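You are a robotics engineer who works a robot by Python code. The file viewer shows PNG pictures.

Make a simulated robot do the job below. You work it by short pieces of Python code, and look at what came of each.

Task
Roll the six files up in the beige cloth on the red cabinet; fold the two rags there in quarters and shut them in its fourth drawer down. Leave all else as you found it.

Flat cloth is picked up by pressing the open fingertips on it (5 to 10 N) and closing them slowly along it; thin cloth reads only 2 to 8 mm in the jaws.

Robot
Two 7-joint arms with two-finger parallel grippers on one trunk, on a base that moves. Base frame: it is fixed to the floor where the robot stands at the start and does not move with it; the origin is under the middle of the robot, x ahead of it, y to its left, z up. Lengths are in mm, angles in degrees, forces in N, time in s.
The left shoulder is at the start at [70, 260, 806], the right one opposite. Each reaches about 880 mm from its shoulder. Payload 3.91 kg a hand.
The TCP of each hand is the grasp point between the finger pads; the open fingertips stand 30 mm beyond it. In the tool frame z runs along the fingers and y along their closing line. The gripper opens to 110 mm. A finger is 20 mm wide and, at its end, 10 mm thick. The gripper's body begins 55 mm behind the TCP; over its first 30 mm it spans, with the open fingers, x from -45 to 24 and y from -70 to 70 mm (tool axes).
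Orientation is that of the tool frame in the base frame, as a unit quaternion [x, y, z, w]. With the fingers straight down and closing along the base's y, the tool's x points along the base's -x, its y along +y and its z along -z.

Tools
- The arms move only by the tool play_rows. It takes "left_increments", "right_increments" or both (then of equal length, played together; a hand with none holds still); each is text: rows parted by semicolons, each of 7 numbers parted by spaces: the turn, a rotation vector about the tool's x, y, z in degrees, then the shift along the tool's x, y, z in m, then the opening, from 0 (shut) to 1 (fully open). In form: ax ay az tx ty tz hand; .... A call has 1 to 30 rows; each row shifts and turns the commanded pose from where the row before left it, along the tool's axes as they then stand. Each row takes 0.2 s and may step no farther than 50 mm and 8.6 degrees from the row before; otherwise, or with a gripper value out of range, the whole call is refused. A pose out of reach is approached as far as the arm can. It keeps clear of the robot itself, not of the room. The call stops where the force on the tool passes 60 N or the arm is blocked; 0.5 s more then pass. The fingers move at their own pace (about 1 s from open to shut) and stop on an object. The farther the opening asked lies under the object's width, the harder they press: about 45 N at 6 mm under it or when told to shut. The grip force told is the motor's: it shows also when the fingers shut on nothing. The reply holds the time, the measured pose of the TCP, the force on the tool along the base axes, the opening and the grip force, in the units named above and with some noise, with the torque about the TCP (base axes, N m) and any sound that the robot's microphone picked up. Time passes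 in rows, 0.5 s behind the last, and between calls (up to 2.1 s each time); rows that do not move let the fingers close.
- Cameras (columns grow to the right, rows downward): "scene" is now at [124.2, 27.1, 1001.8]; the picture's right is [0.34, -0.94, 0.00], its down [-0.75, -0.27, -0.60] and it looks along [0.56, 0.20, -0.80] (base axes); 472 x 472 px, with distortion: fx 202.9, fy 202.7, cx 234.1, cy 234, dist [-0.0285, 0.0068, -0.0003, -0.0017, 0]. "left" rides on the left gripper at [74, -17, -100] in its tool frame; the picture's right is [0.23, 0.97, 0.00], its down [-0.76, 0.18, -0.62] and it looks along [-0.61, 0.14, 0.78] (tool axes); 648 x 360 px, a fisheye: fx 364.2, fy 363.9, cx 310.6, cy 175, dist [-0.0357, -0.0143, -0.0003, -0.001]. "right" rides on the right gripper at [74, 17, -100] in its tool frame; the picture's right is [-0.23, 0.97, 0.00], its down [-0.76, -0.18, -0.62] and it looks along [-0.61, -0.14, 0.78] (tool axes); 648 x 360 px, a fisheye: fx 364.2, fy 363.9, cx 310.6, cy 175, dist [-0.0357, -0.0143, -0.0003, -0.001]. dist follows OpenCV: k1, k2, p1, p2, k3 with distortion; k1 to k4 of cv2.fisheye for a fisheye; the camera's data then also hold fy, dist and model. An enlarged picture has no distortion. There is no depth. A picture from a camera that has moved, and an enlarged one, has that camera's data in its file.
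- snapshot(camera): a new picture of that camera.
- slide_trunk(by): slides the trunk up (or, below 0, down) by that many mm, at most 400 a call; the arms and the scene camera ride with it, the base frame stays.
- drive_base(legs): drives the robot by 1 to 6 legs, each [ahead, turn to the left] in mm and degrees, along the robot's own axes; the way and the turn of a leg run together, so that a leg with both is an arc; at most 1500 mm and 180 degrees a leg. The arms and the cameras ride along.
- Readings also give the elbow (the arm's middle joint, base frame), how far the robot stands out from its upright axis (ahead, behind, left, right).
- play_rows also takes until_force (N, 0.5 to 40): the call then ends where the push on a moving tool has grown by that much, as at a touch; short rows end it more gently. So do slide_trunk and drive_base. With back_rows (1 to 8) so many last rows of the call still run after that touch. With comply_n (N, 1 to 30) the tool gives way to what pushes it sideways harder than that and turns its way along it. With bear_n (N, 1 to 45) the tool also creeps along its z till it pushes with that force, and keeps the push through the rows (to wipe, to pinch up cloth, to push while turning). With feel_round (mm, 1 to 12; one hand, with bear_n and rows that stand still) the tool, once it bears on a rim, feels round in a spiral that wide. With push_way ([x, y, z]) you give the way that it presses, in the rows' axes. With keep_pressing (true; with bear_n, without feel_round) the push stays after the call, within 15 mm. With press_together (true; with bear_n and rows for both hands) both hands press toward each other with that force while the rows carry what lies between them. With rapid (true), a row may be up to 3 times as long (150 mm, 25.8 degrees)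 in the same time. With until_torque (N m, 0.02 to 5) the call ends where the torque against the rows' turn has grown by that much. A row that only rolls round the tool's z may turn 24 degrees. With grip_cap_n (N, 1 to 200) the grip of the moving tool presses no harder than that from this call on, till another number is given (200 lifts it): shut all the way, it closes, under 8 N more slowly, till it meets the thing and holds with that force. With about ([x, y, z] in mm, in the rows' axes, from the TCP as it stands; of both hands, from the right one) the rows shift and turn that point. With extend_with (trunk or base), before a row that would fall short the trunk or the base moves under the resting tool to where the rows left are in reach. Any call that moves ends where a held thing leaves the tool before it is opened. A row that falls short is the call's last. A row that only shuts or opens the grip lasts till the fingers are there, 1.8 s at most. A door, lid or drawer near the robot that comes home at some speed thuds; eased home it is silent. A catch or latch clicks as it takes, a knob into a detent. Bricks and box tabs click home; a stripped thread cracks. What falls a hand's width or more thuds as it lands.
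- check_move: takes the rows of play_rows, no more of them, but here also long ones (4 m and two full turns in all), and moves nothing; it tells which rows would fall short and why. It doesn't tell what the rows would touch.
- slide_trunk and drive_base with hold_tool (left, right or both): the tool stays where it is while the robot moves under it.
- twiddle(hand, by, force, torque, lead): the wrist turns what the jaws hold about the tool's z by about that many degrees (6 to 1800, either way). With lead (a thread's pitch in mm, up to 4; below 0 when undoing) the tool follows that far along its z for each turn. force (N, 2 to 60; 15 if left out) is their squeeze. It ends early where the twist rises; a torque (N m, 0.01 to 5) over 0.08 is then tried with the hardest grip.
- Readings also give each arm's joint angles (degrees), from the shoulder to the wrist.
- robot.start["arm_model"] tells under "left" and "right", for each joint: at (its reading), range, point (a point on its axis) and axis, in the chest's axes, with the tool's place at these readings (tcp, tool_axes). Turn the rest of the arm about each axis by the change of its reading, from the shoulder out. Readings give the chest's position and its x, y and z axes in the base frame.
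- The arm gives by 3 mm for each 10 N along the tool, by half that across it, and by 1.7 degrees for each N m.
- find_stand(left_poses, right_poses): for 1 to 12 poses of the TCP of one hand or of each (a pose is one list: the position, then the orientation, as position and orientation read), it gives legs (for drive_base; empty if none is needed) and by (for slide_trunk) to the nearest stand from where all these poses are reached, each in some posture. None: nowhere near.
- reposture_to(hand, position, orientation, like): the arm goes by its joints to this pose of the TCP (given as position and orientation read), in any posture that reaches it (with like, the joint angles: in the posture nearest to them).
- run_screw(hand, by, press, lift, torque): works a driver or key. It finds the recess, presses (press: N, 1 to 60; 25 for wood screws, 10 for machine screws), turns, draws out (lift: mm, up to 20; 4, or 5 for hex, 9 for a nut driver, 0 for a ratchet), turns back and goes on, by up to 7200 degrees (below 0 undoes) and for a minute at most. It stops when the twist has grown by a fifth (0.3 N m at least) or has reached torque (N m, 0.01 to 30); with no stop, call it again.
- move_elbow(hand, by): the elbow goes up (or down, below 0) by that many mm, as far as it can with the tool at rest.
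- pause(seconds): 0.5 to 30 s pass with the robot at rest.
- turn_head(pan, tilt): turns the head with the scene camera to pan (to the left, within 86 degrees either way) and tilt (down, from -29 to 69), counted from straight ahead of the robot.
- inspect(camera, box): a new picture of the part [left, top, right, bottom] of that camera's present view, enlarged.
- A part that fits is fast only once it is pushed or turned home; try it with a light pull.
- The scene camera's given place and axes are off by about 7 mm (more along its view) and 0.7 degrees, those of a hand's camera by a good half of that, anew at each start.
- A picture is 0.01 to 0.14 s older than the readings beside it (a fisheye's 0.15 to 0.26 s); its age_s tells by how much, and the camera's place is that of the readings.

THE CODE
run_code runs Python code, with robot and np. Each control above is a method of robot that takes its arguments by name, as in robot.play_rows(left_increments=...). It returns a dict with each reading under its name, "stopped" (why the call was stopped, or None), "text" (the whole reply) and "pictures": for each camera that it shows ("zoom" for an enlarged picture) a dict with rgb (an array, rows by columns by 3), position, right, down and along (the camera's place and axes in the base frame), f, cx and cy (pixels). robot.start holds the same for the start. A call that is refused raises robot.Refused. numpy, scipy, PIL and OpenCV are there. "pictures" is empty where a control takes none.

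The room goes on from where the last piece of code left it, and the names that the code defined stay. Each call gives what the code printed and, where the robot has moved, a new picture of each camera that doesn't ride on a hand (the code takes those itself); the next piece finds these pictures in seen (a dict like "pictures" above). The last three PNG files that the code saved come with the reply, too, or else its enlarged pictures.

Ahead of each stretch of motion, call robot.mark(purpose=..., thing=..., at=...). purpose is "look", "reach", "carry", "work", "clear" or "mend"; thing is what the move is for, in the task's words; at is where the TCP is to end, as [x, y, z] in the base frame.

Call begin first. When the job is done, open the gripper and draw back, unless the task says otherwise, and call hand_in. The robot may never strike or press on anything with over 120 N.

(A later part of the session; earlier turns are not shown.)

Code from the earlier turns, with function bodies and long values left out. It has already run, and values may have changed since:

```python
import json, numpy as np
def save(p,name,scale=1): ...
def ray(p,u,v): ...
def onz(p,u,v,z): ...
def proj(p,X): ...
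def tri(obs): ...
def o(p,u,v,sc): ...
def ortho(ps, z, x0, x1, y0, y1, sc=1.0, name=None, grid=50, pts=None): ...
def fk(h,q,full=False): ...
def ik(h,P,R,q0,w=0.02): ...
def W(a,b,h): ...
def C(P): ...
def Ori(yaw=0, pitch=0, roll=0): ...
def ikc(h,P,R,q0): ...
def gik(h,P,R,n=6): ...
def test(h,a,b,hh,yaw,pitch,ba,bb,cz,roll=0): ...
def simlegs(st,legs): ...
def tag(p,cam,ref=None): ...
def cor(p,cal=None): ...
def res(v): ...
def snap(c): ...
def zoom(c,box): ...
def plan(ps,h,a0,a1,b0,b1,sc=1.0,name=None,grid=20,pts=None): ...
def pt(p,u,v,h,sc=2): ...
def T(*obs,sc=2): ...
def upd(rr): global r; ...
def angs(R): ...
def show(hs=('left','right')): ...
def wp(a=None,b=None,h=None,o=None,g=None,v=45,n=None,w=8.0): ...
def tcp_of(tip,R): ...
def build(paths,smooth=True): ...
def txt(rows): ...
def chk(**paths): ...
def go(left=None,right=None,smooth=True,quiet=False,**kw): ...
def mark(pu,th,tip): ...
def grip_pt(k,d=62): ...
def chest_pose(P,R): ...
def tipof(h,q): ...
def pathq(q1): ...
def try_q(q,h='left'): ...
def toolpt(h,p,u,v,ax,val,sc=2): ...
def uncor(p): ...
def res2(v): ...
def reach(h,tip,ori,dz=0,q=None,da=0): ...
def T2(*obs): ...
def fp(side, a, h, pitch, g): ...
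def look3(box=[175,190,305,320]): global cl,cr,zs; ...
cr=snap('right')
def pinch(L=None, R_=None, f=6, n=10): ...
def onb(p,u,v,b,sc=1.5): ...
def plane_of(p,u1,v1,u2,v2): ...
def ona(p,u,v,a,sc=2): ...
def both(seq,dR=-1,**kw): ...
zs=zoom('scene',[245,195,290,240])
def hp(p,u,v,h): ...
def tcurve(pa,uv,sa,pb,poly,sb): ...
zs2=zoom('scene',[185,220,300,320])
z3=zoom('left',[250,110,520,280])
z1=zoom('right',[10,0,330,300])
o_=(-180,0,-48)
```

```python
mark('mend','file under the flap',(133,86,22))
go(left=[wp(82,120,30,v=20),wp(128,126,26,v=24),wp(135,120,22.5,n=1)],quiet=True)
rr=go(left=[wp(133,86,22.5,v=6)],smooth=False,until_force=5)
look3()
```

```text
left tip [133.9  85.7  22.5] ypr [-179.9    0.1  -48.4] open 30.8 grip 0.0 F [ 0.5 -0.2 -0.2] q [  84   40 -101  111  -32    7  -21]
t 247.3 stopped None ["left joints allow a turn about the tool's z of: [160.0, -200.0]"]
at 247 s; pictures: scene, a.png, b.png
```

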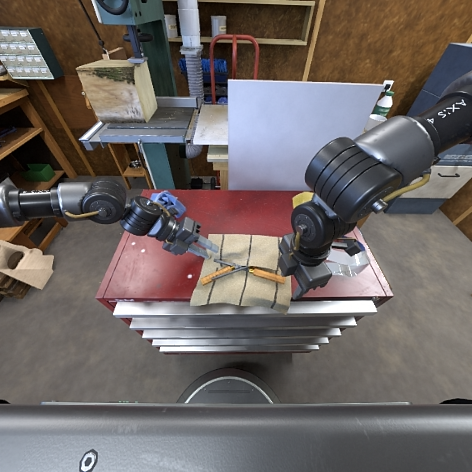

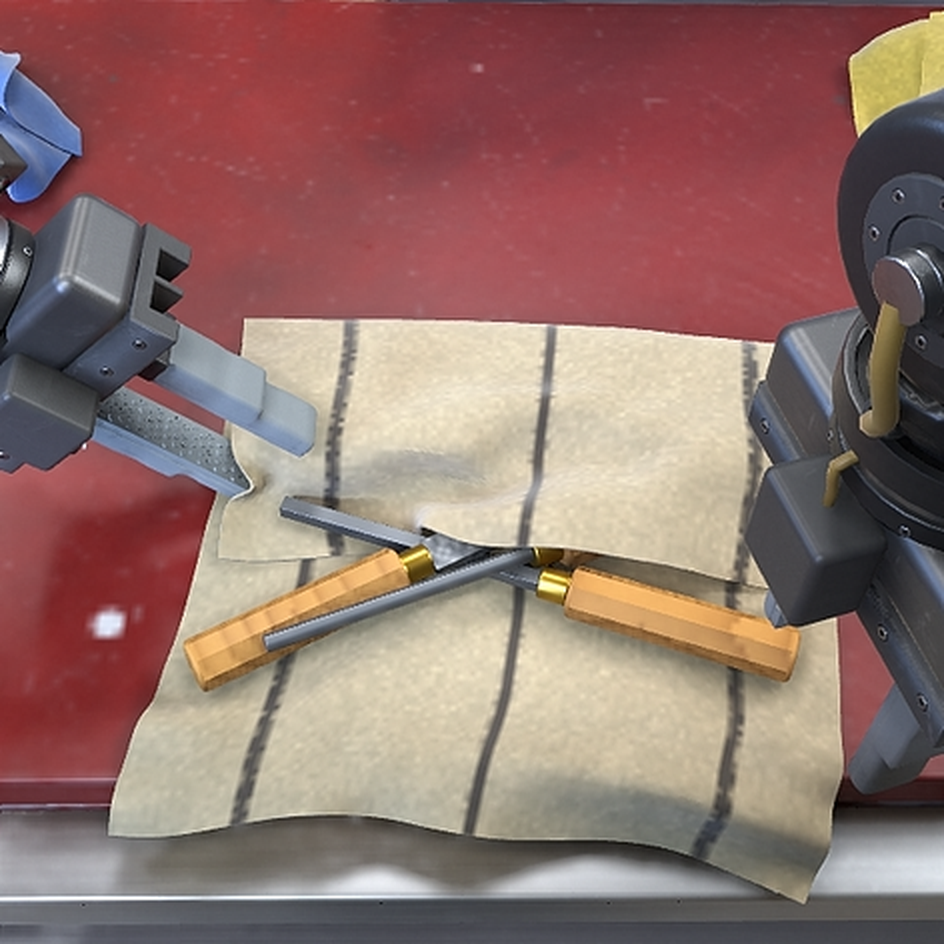

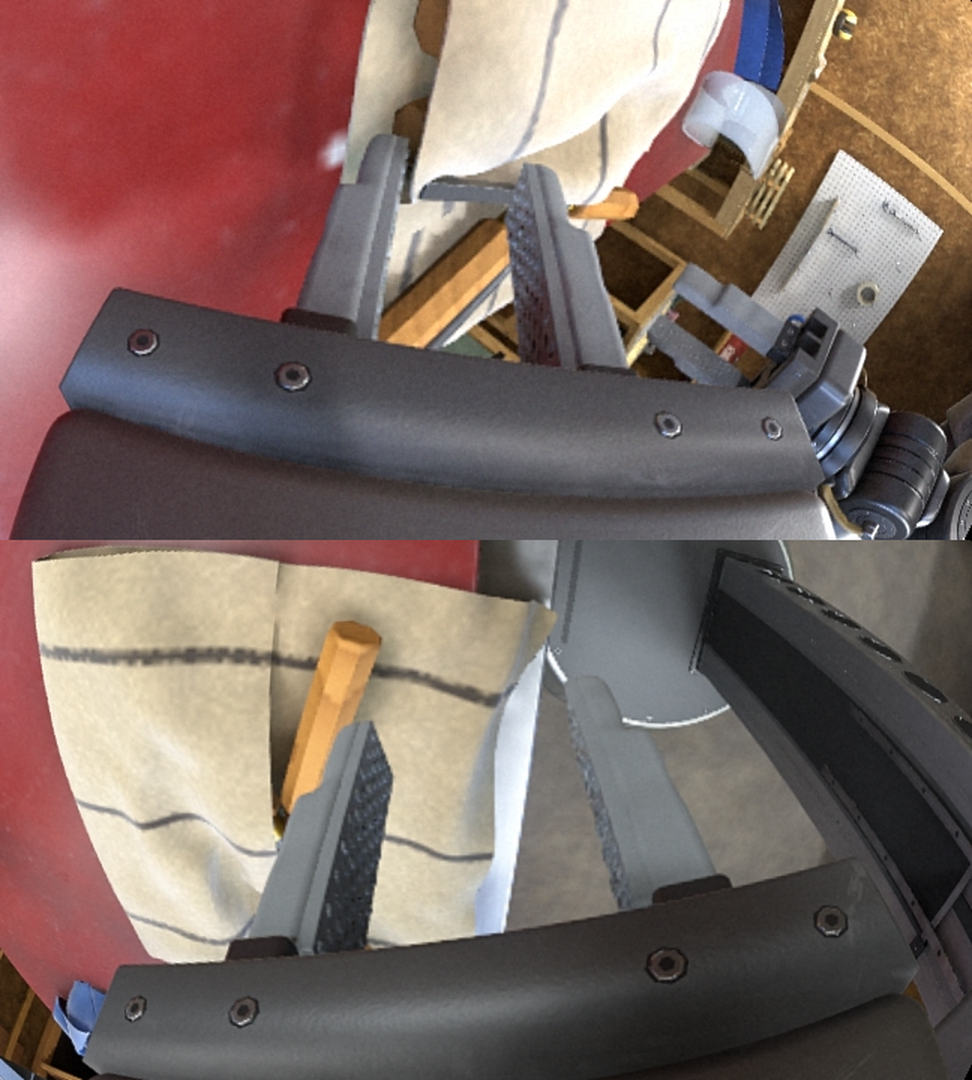

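```python
mark('mend','beige cloth',(133,94,29))
rr=go(left=[wp(133,84,39,n=3),wp(133,94,28,g=0,n=6),wp(n=2)],smooth=False)
look3()
```

```text
left tip [132.4  93.2  27.9] ypr [180.    0.  -48.4] open 1.6 grip 45.1 F [ 0.8 -0.1 -0.4] q [  85   41 -103  112  -31    8  -20]
t 250.2 stopped None ["left joints allow a turn about the tool's z of: [160.0, -200.0]"]
at 250 s; pictures: scene, a.png, b.png
```

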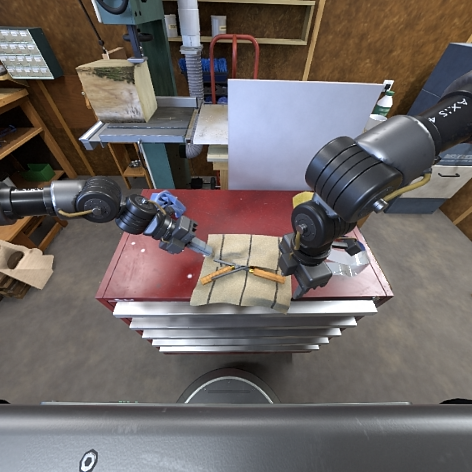

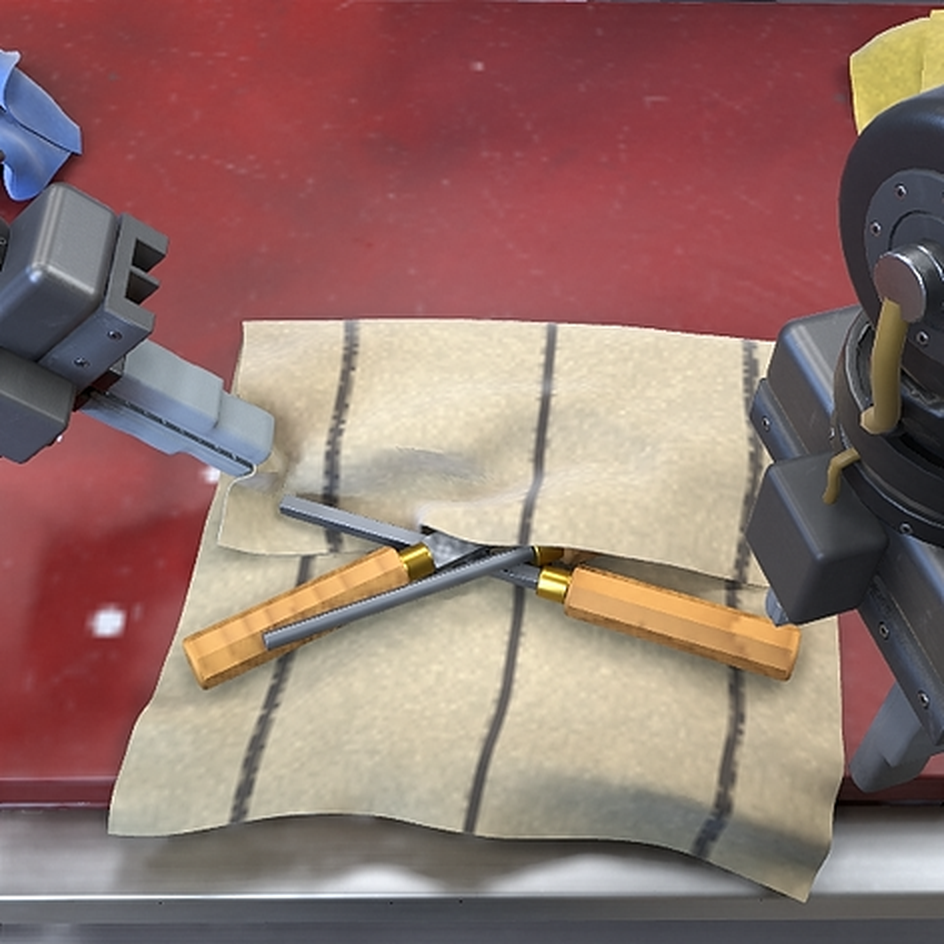

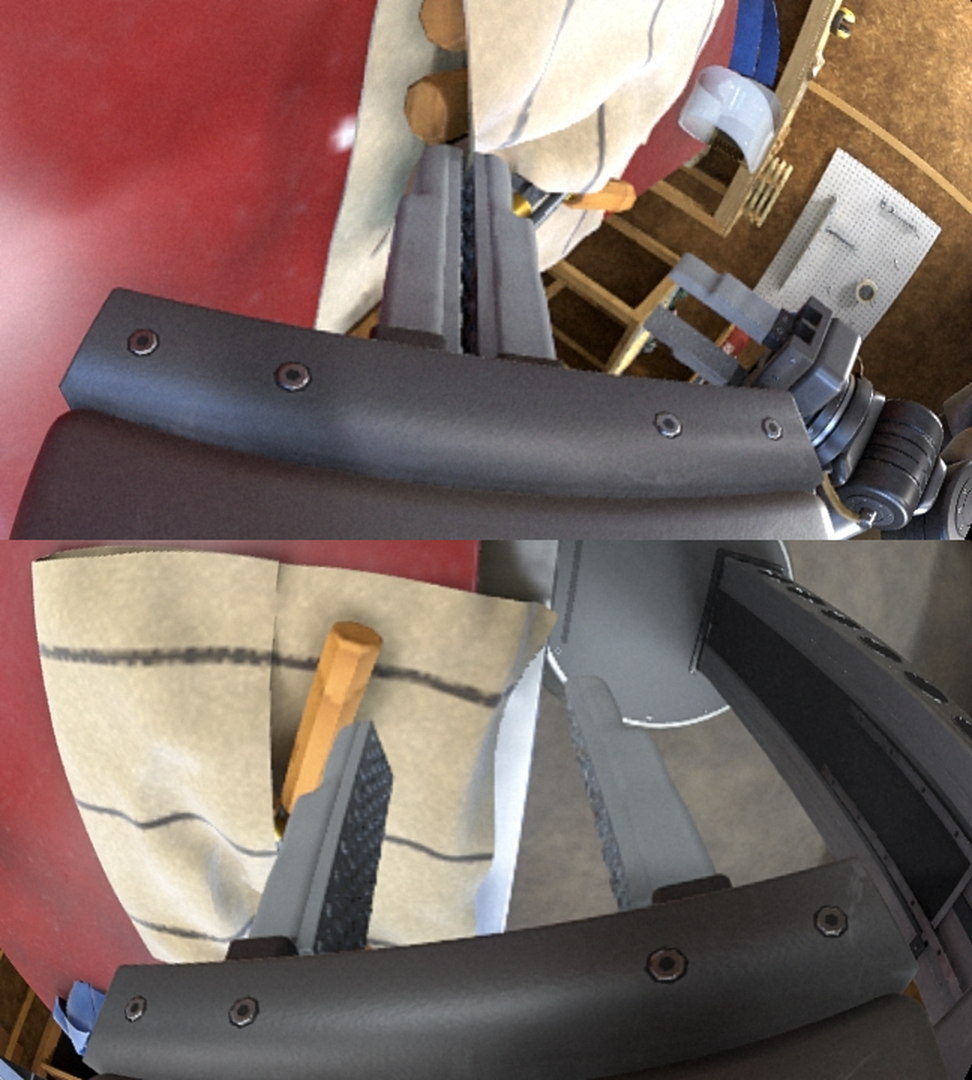

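```python
mark('mend','beige cloth',(170,96,78))
rr=go(left=[wp(150,97,52,o=(-165,0,-48),n=4),wp(170,97,78,o=(-145,0,-48),n=4)])
look3()
```

```text
left tip [169.9  97.6  78.2] ypr [-144.7    0.2  -47.9] open 1.6 grip 45.1 F [ 0.6 -0.5 -0.5] q [ 88  40 -96 107 -39  15  17]
t 252.2 stopped None ["left joints allow a turn about the tool's z of: [200.0, -160.0]"]
at 252 s; pictures: scene, a.png, b.png
```

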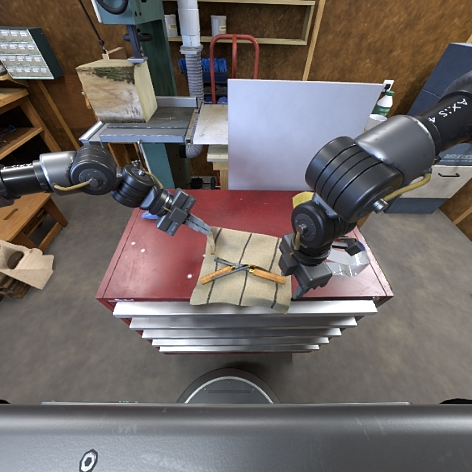

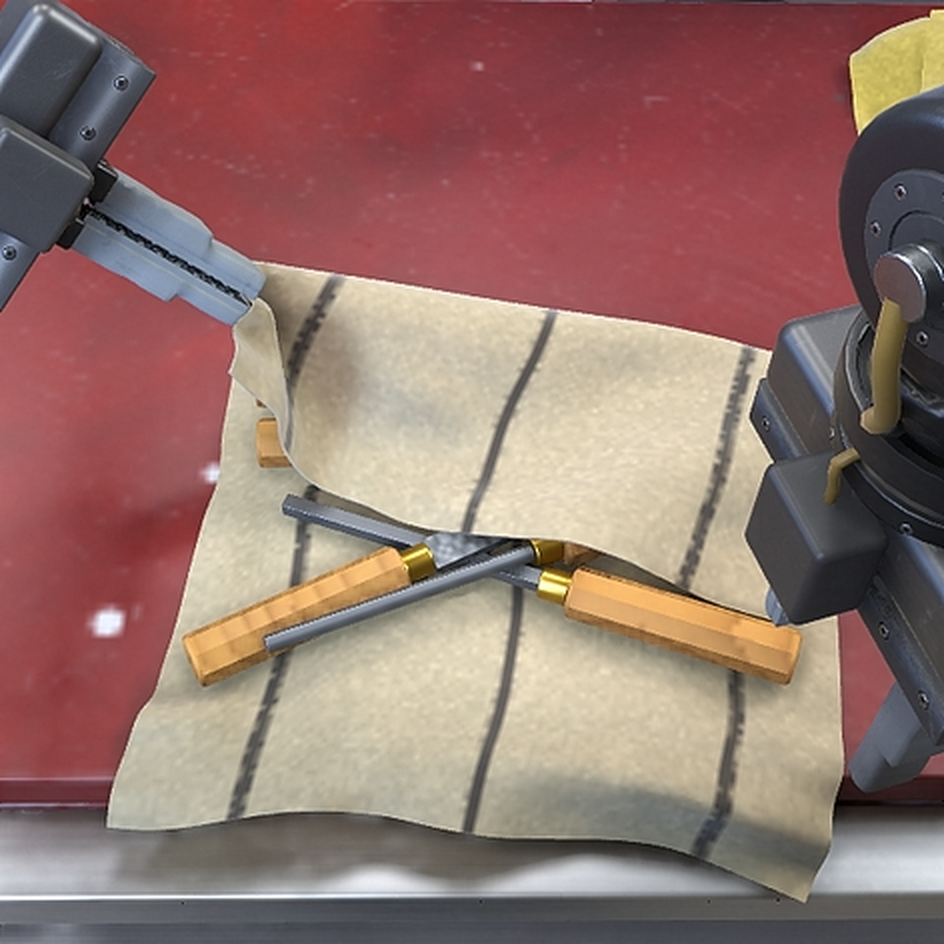

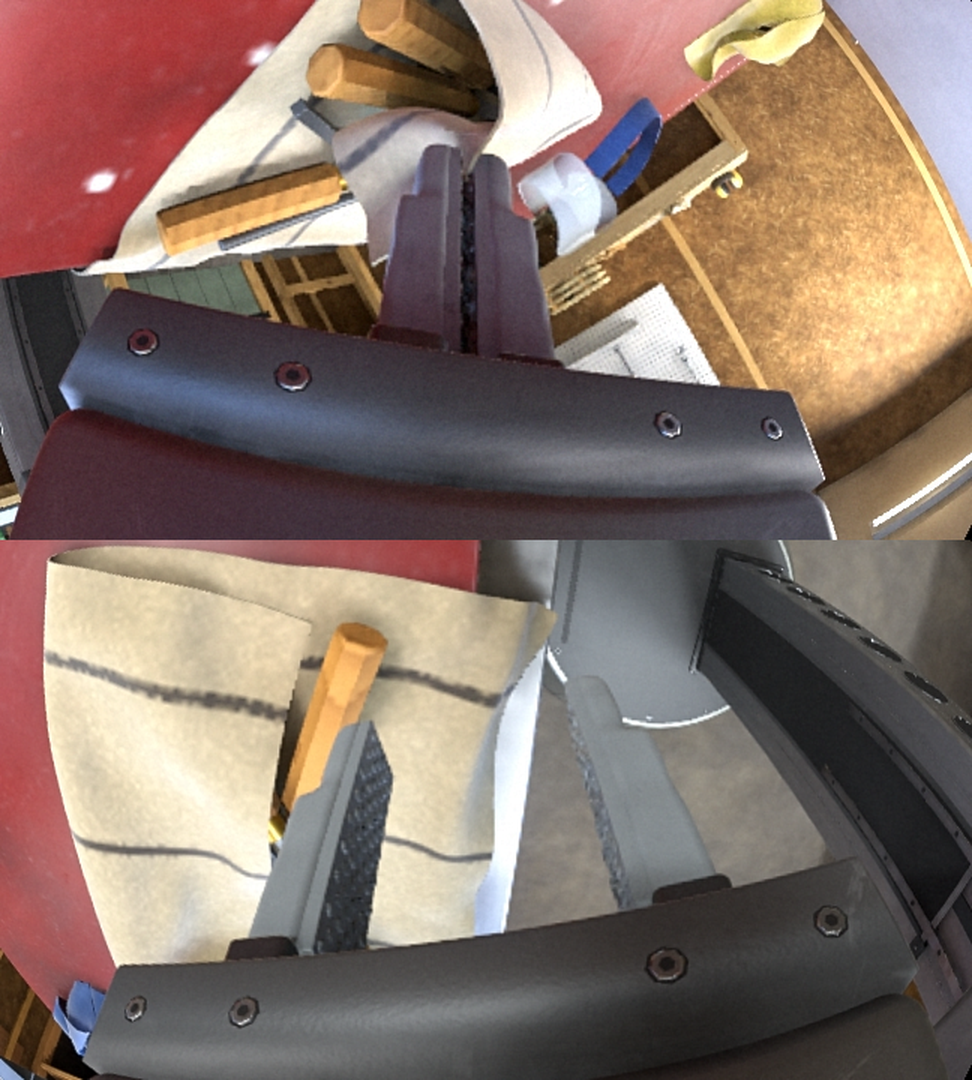

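```python
mark('mend','six files',(88,-10,5))
go(right=[wp(33,-5,45,o=(173,0),g=110),wp(36,-4,5,v=16)],quiet=True)
rr=go(right=[wp(86,-10,5,v=6)],smooth=False,until_force=5)
look3()
```

```text
right tip [86.6 -9.9  5.1] ypr [173.1  -0.1   0.1] open 109.6 grip 0.1 F [-1.7  0.5  0.3] q [ 107    2 -118  111  -59    7   24]
t 257.7 stopped None ["right joints allow a turn about the tool's z of: [150.0, -200.0]"]
at 258 s; pictures: scene, a.png, b.png
```

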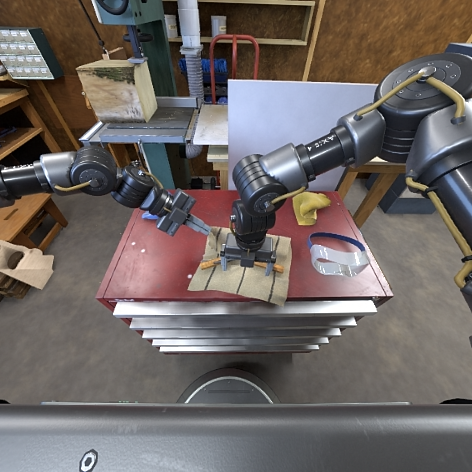

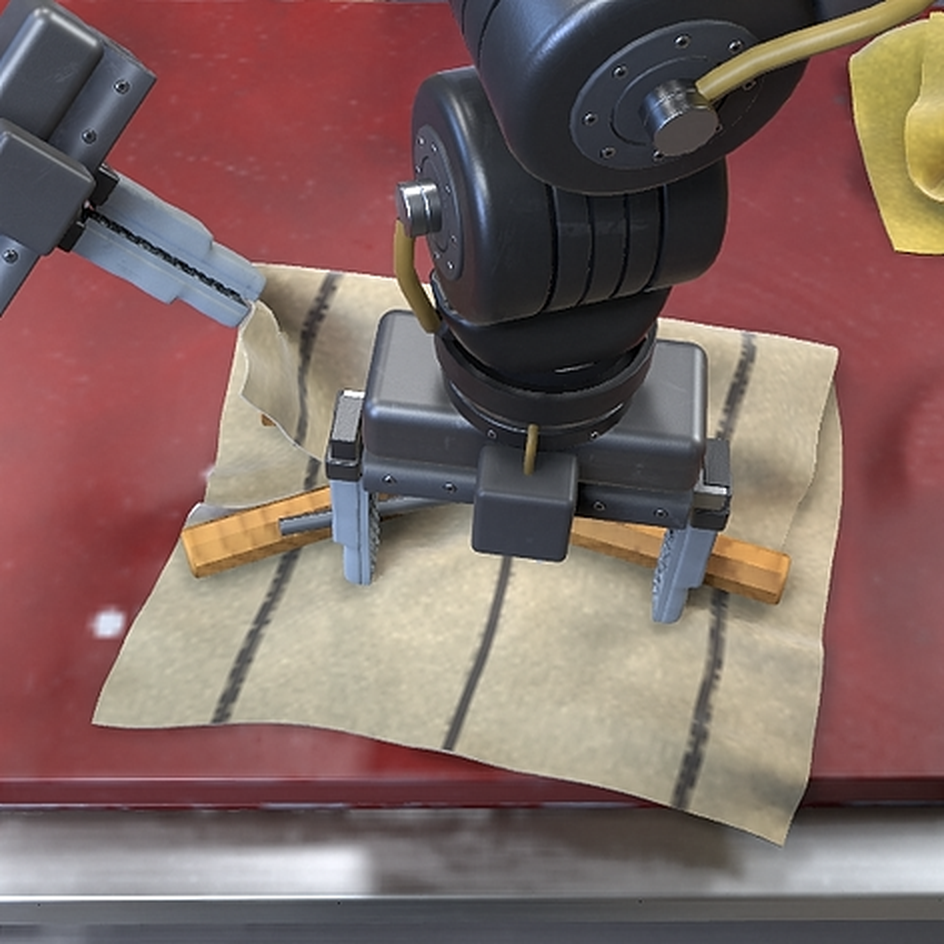

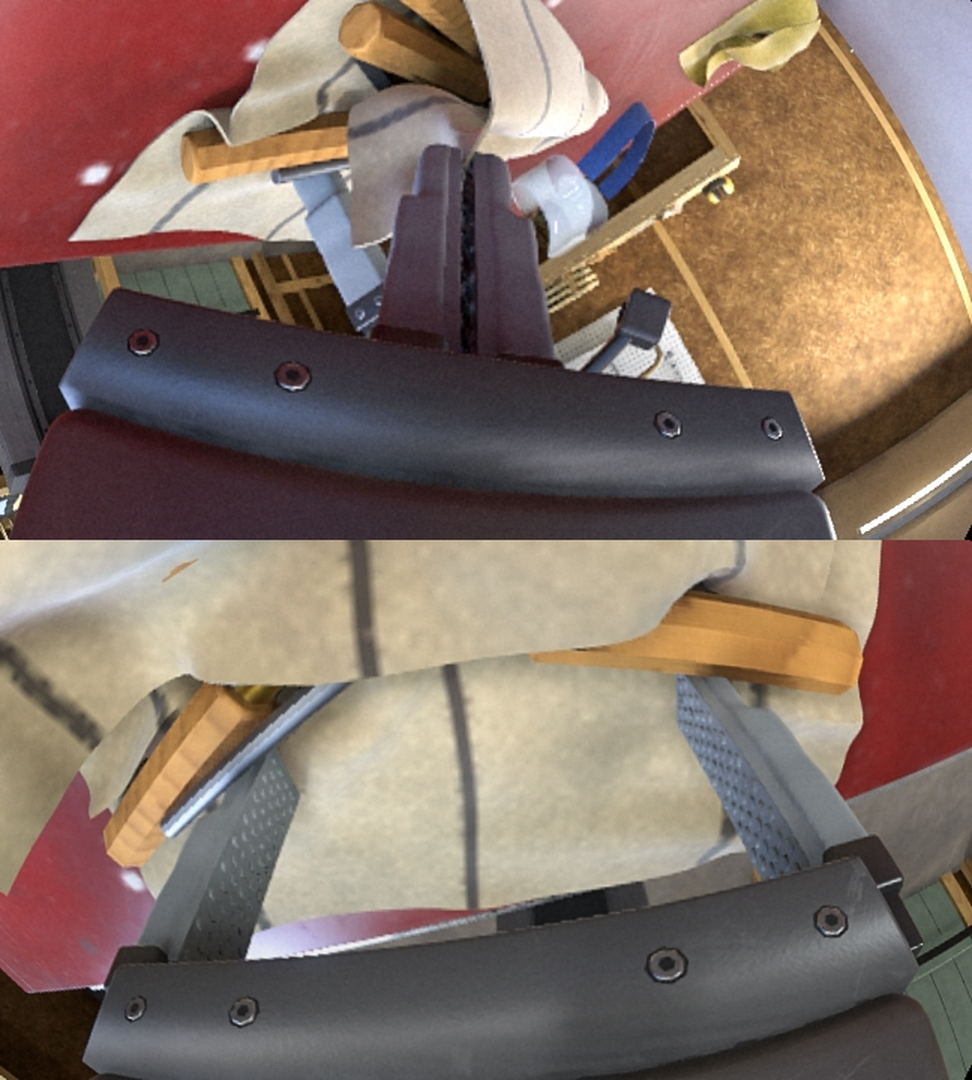

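```python
mark('clear','six files',(55,-95,45))
rr=go(right=[wp(72,-12,22,v=14),wp(55,-95,48,o=(84,0),g=24)])
look3()
zs2=zoom('scene',[185,215,300,315])
plan(zs2,15,-40,260,-180,160,sc=3,name='c.png')
```

```text
right tip [ 54.9 -94.9  47.8] ypr [83.9  0.2  0.3] open 23.6 grip 0.0 F [-0.4  0.1 -0.3] q [ 111   17 -114  128  -64    5  115]
t 261.0 stopped None ["right joints allow a turn about the tool's z of: [50.0, -280.0]"]
at 261 s; pictures: scene, a.png, b.png, c.png
```

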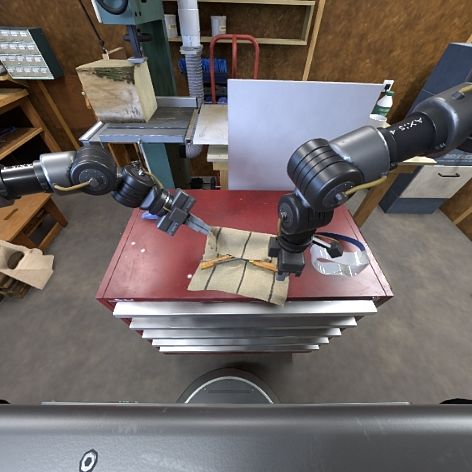

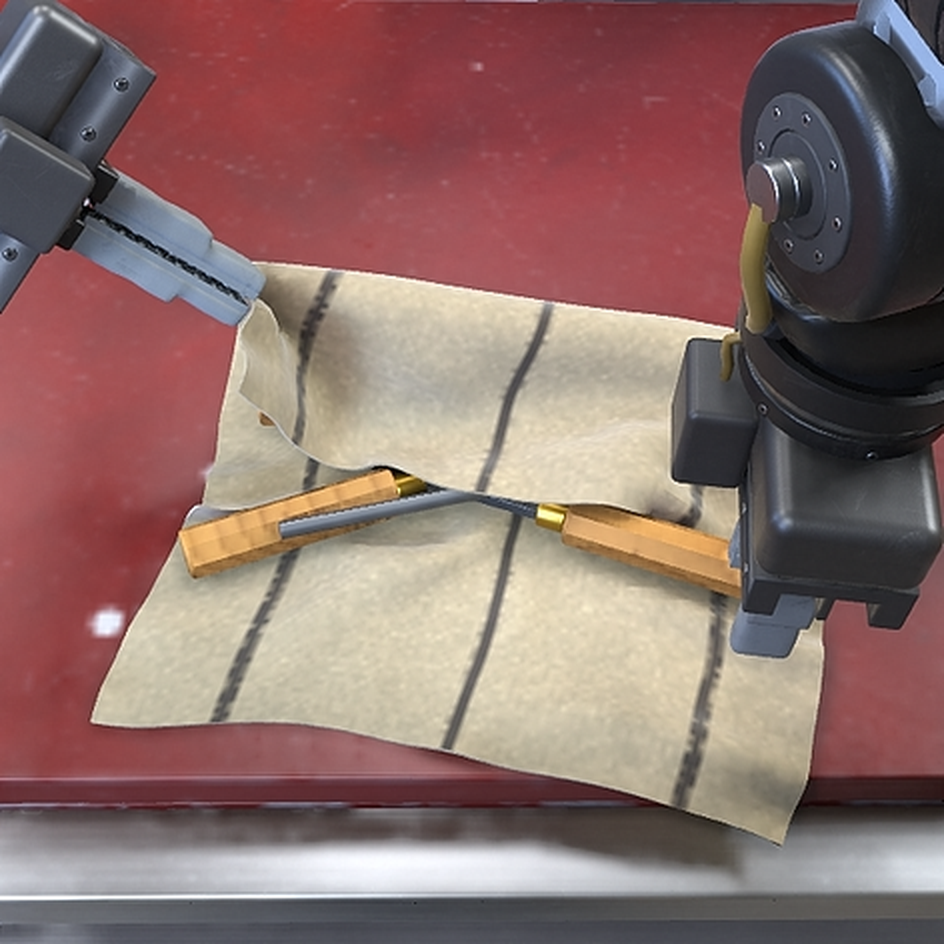

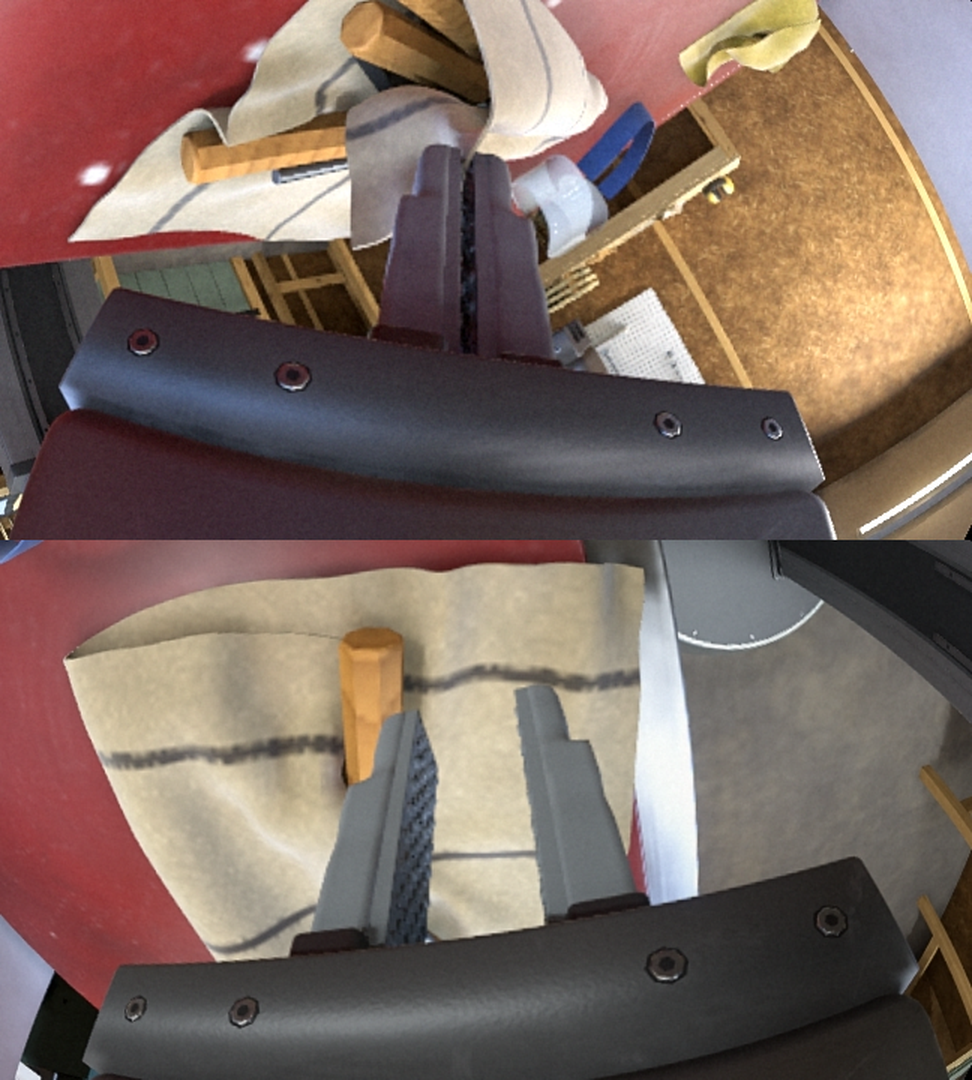

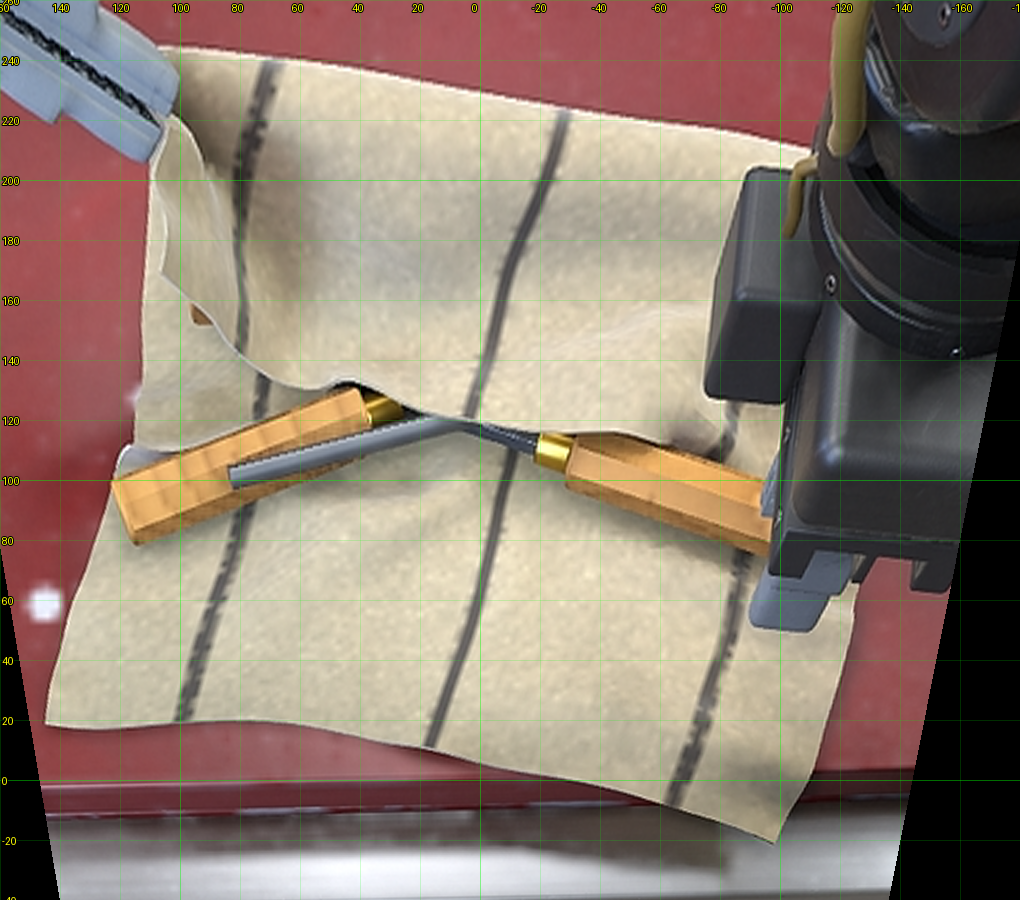

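```python
def spread_pose(an,af,b,hn,dh=4.0):
    # near finger's outer face at an, far finger's outer face at af; returns wp args
    g=af-an-20;p=np.degrees(np.arcsin(min(0.25,dh/(10+g))))
    hc=hn+(10+g/2)*np.sin(np.radians(p))
    return ((an+af)/2,b,hc),p,g
mark('mend','six files',(82,76,4))
t0,p0,g0=spread_pose(58,84,76,3.0)
print(t0,p0,g0)
go(left=[wp(196,97,80,n=4),wp(n=1),wp(n=1)],right=[wp(62,20,42,o=(88,8),g=g0),wp(t0[0],76,24,o=(90,p0),v=30),wp(*t0,v=10)],quiet=True)
P=[wp(n=2)]
for k in range(1,8):
    t,p,g=spread_pose(58-22*k/7,84+44*k/7,76,3.0)
    P.append(wp(*t,o=(90,p),g=g,n=2))
P.append(wp(n=1))
rr=go(right=P,smooth=False,bear_n=5)
look3()
```

```text
(71.0, 76, np.float64(6.25)) 14.477512185929925 6
right tip [81.8 75.5  3.7] ypr [89.9  2.8 -0.2] open 72.4 grip 0.1 F [-1.6 -0.   5.1] q [ 105  -10 -113  101  -63    7  110]
t 266.5 stopped None ["right joints allow a turn about the tool's z of: [60.0, -200.0]"]
at 267 s; pictures: scene, a.png, b.png
```

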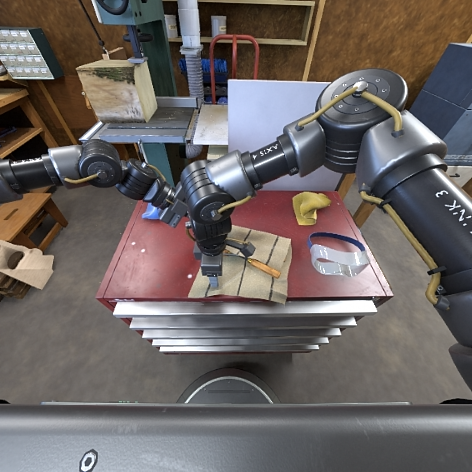

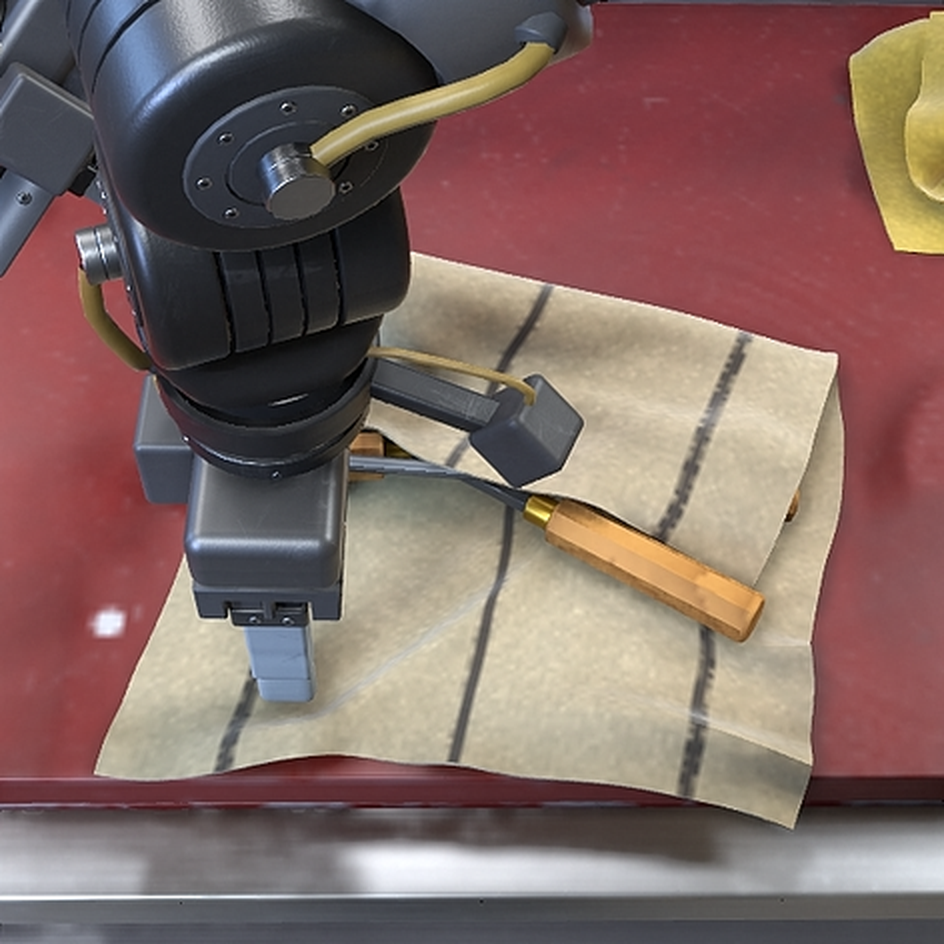

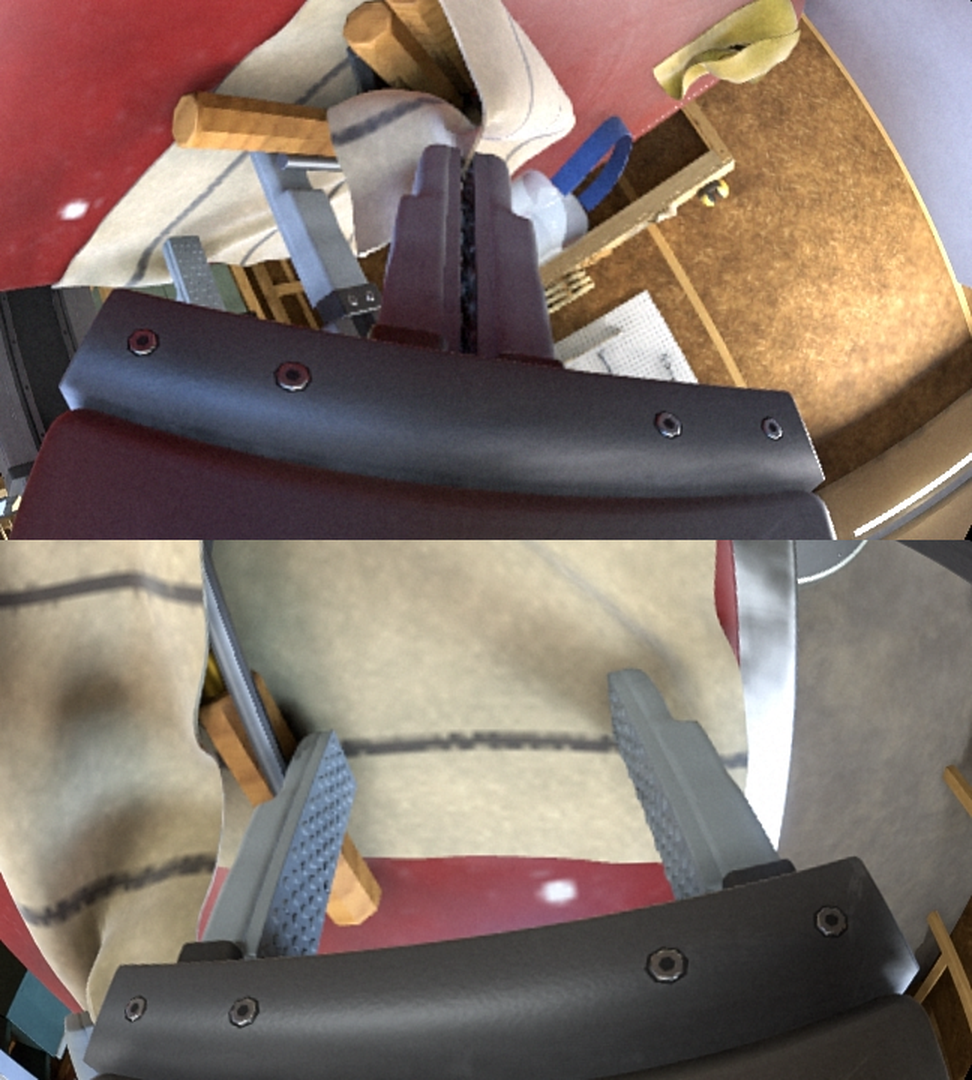

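```python
mark('reach','square file (one of the six files)',(40,-88,35))
rr=go(right=[wp(78,72,40,g=60,v=20),wp(38,-88,40,o=(80,12),g=6)])
look3()
zs2=zoom('scene',[185,215,300,315])
plan(zs2,15,-40,260,-180,160,sc=3,name='c.png')
```

```text
right tip [ 38.  -88.   37.8] ypr [80.  12.1  0.2] open 6.8 grip 0.1 F [-0.3  0.2 -0.2] q [ 111    9 -115  140  -67  -11  137]
t 268.3 stopped None ["right joints allow a turn about the tool's z of: [30.0, -310.0]"]
at 269 s; pictures: scene, a.png, b.png, c.png
```

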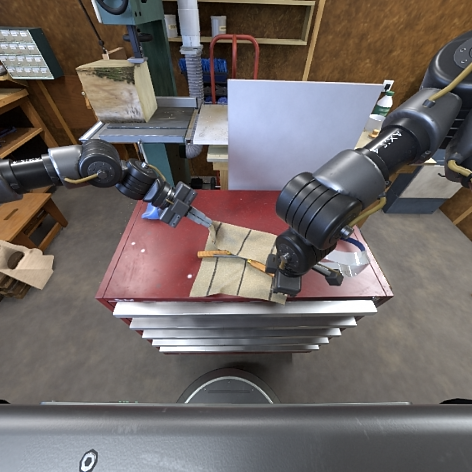

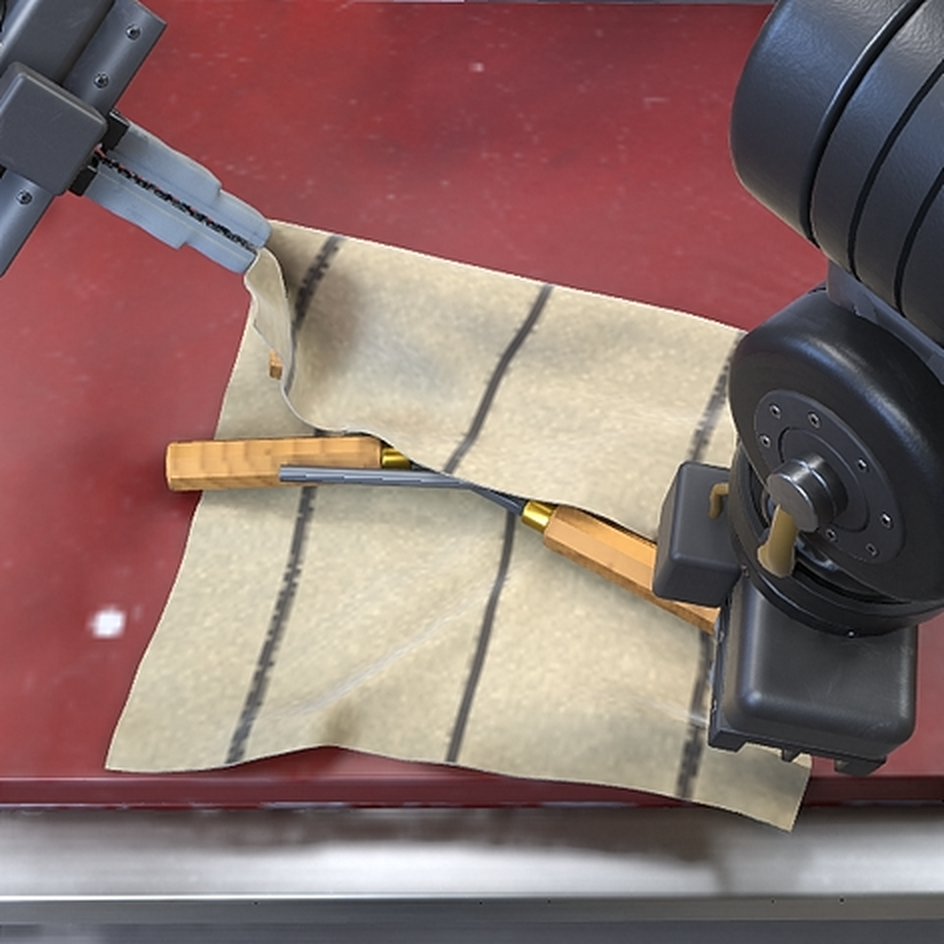

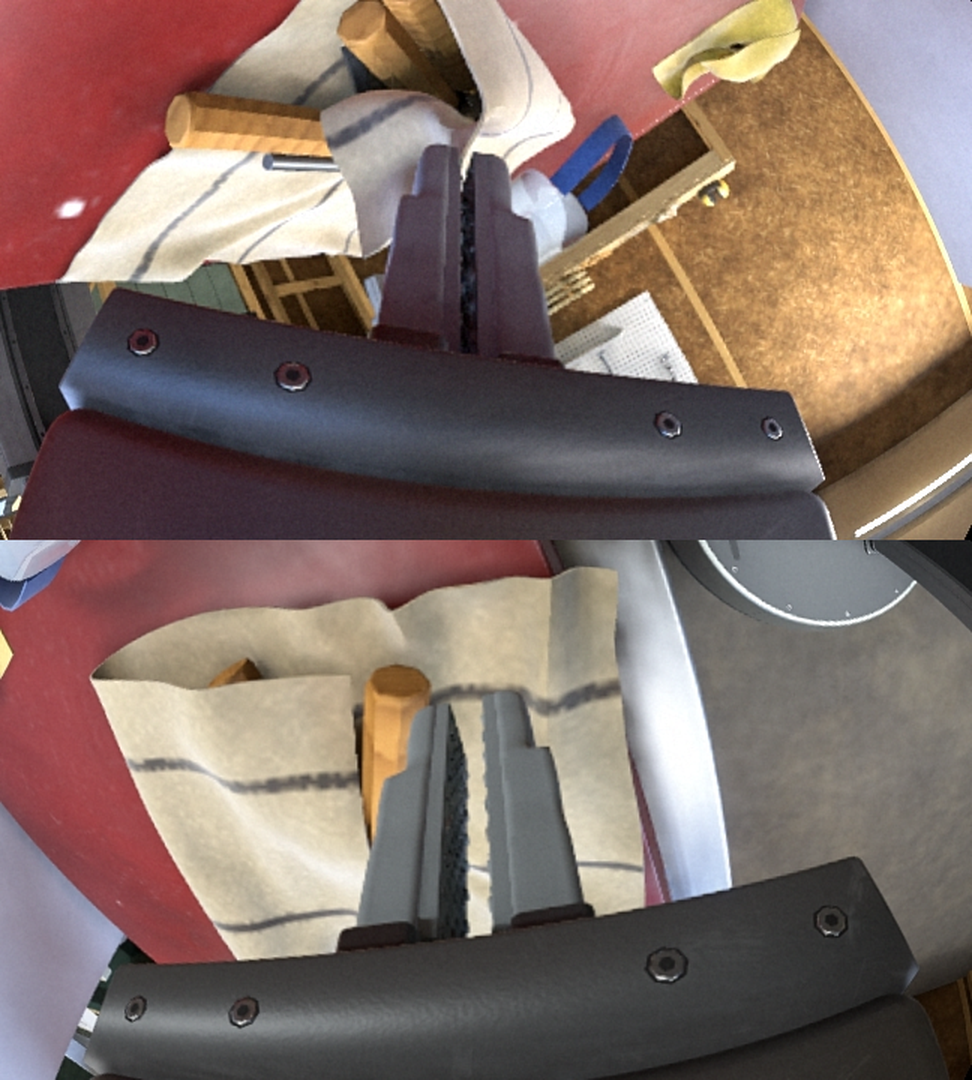

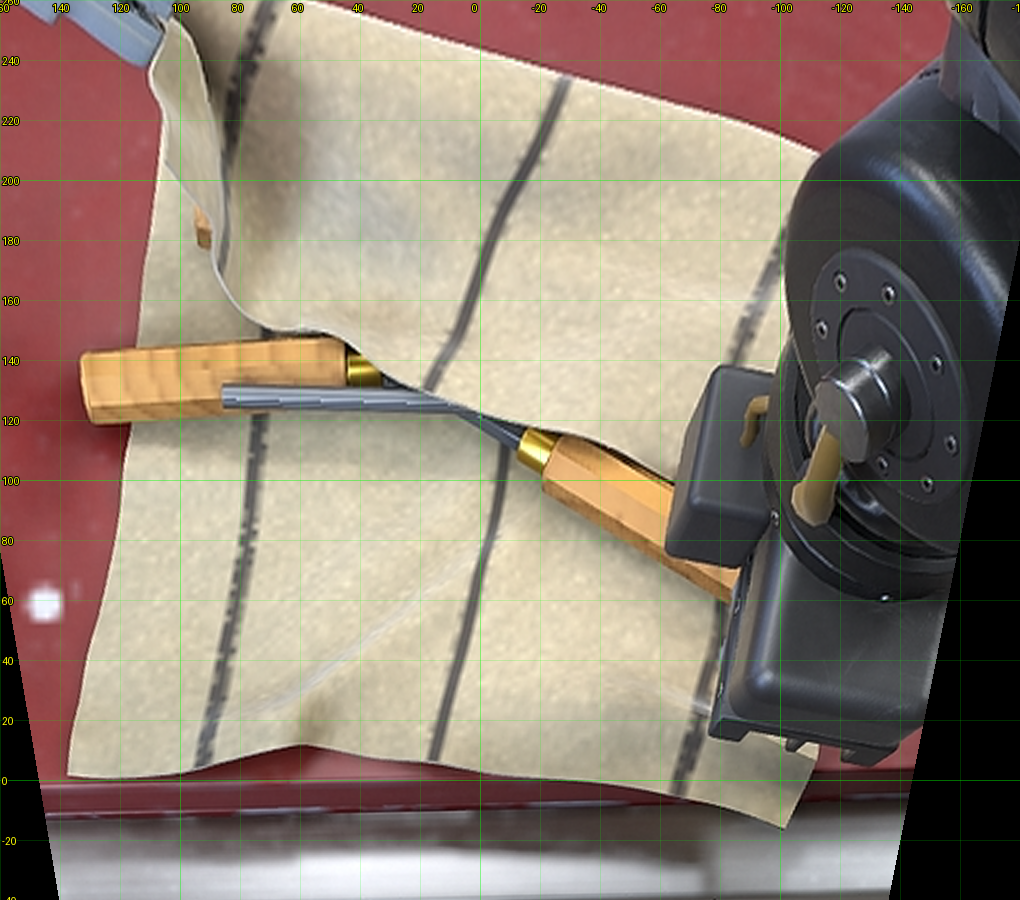

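```python
z1=zoom('right',[170,30,400,260]); save(z1,'a.png',1.5)
save(zs2,'b.png',2)
plan(cr,20,0,200,-160,0,sc=4,name='c.png')
```

```text
at 269 s; pictures: a.png, b.png, c.png
```

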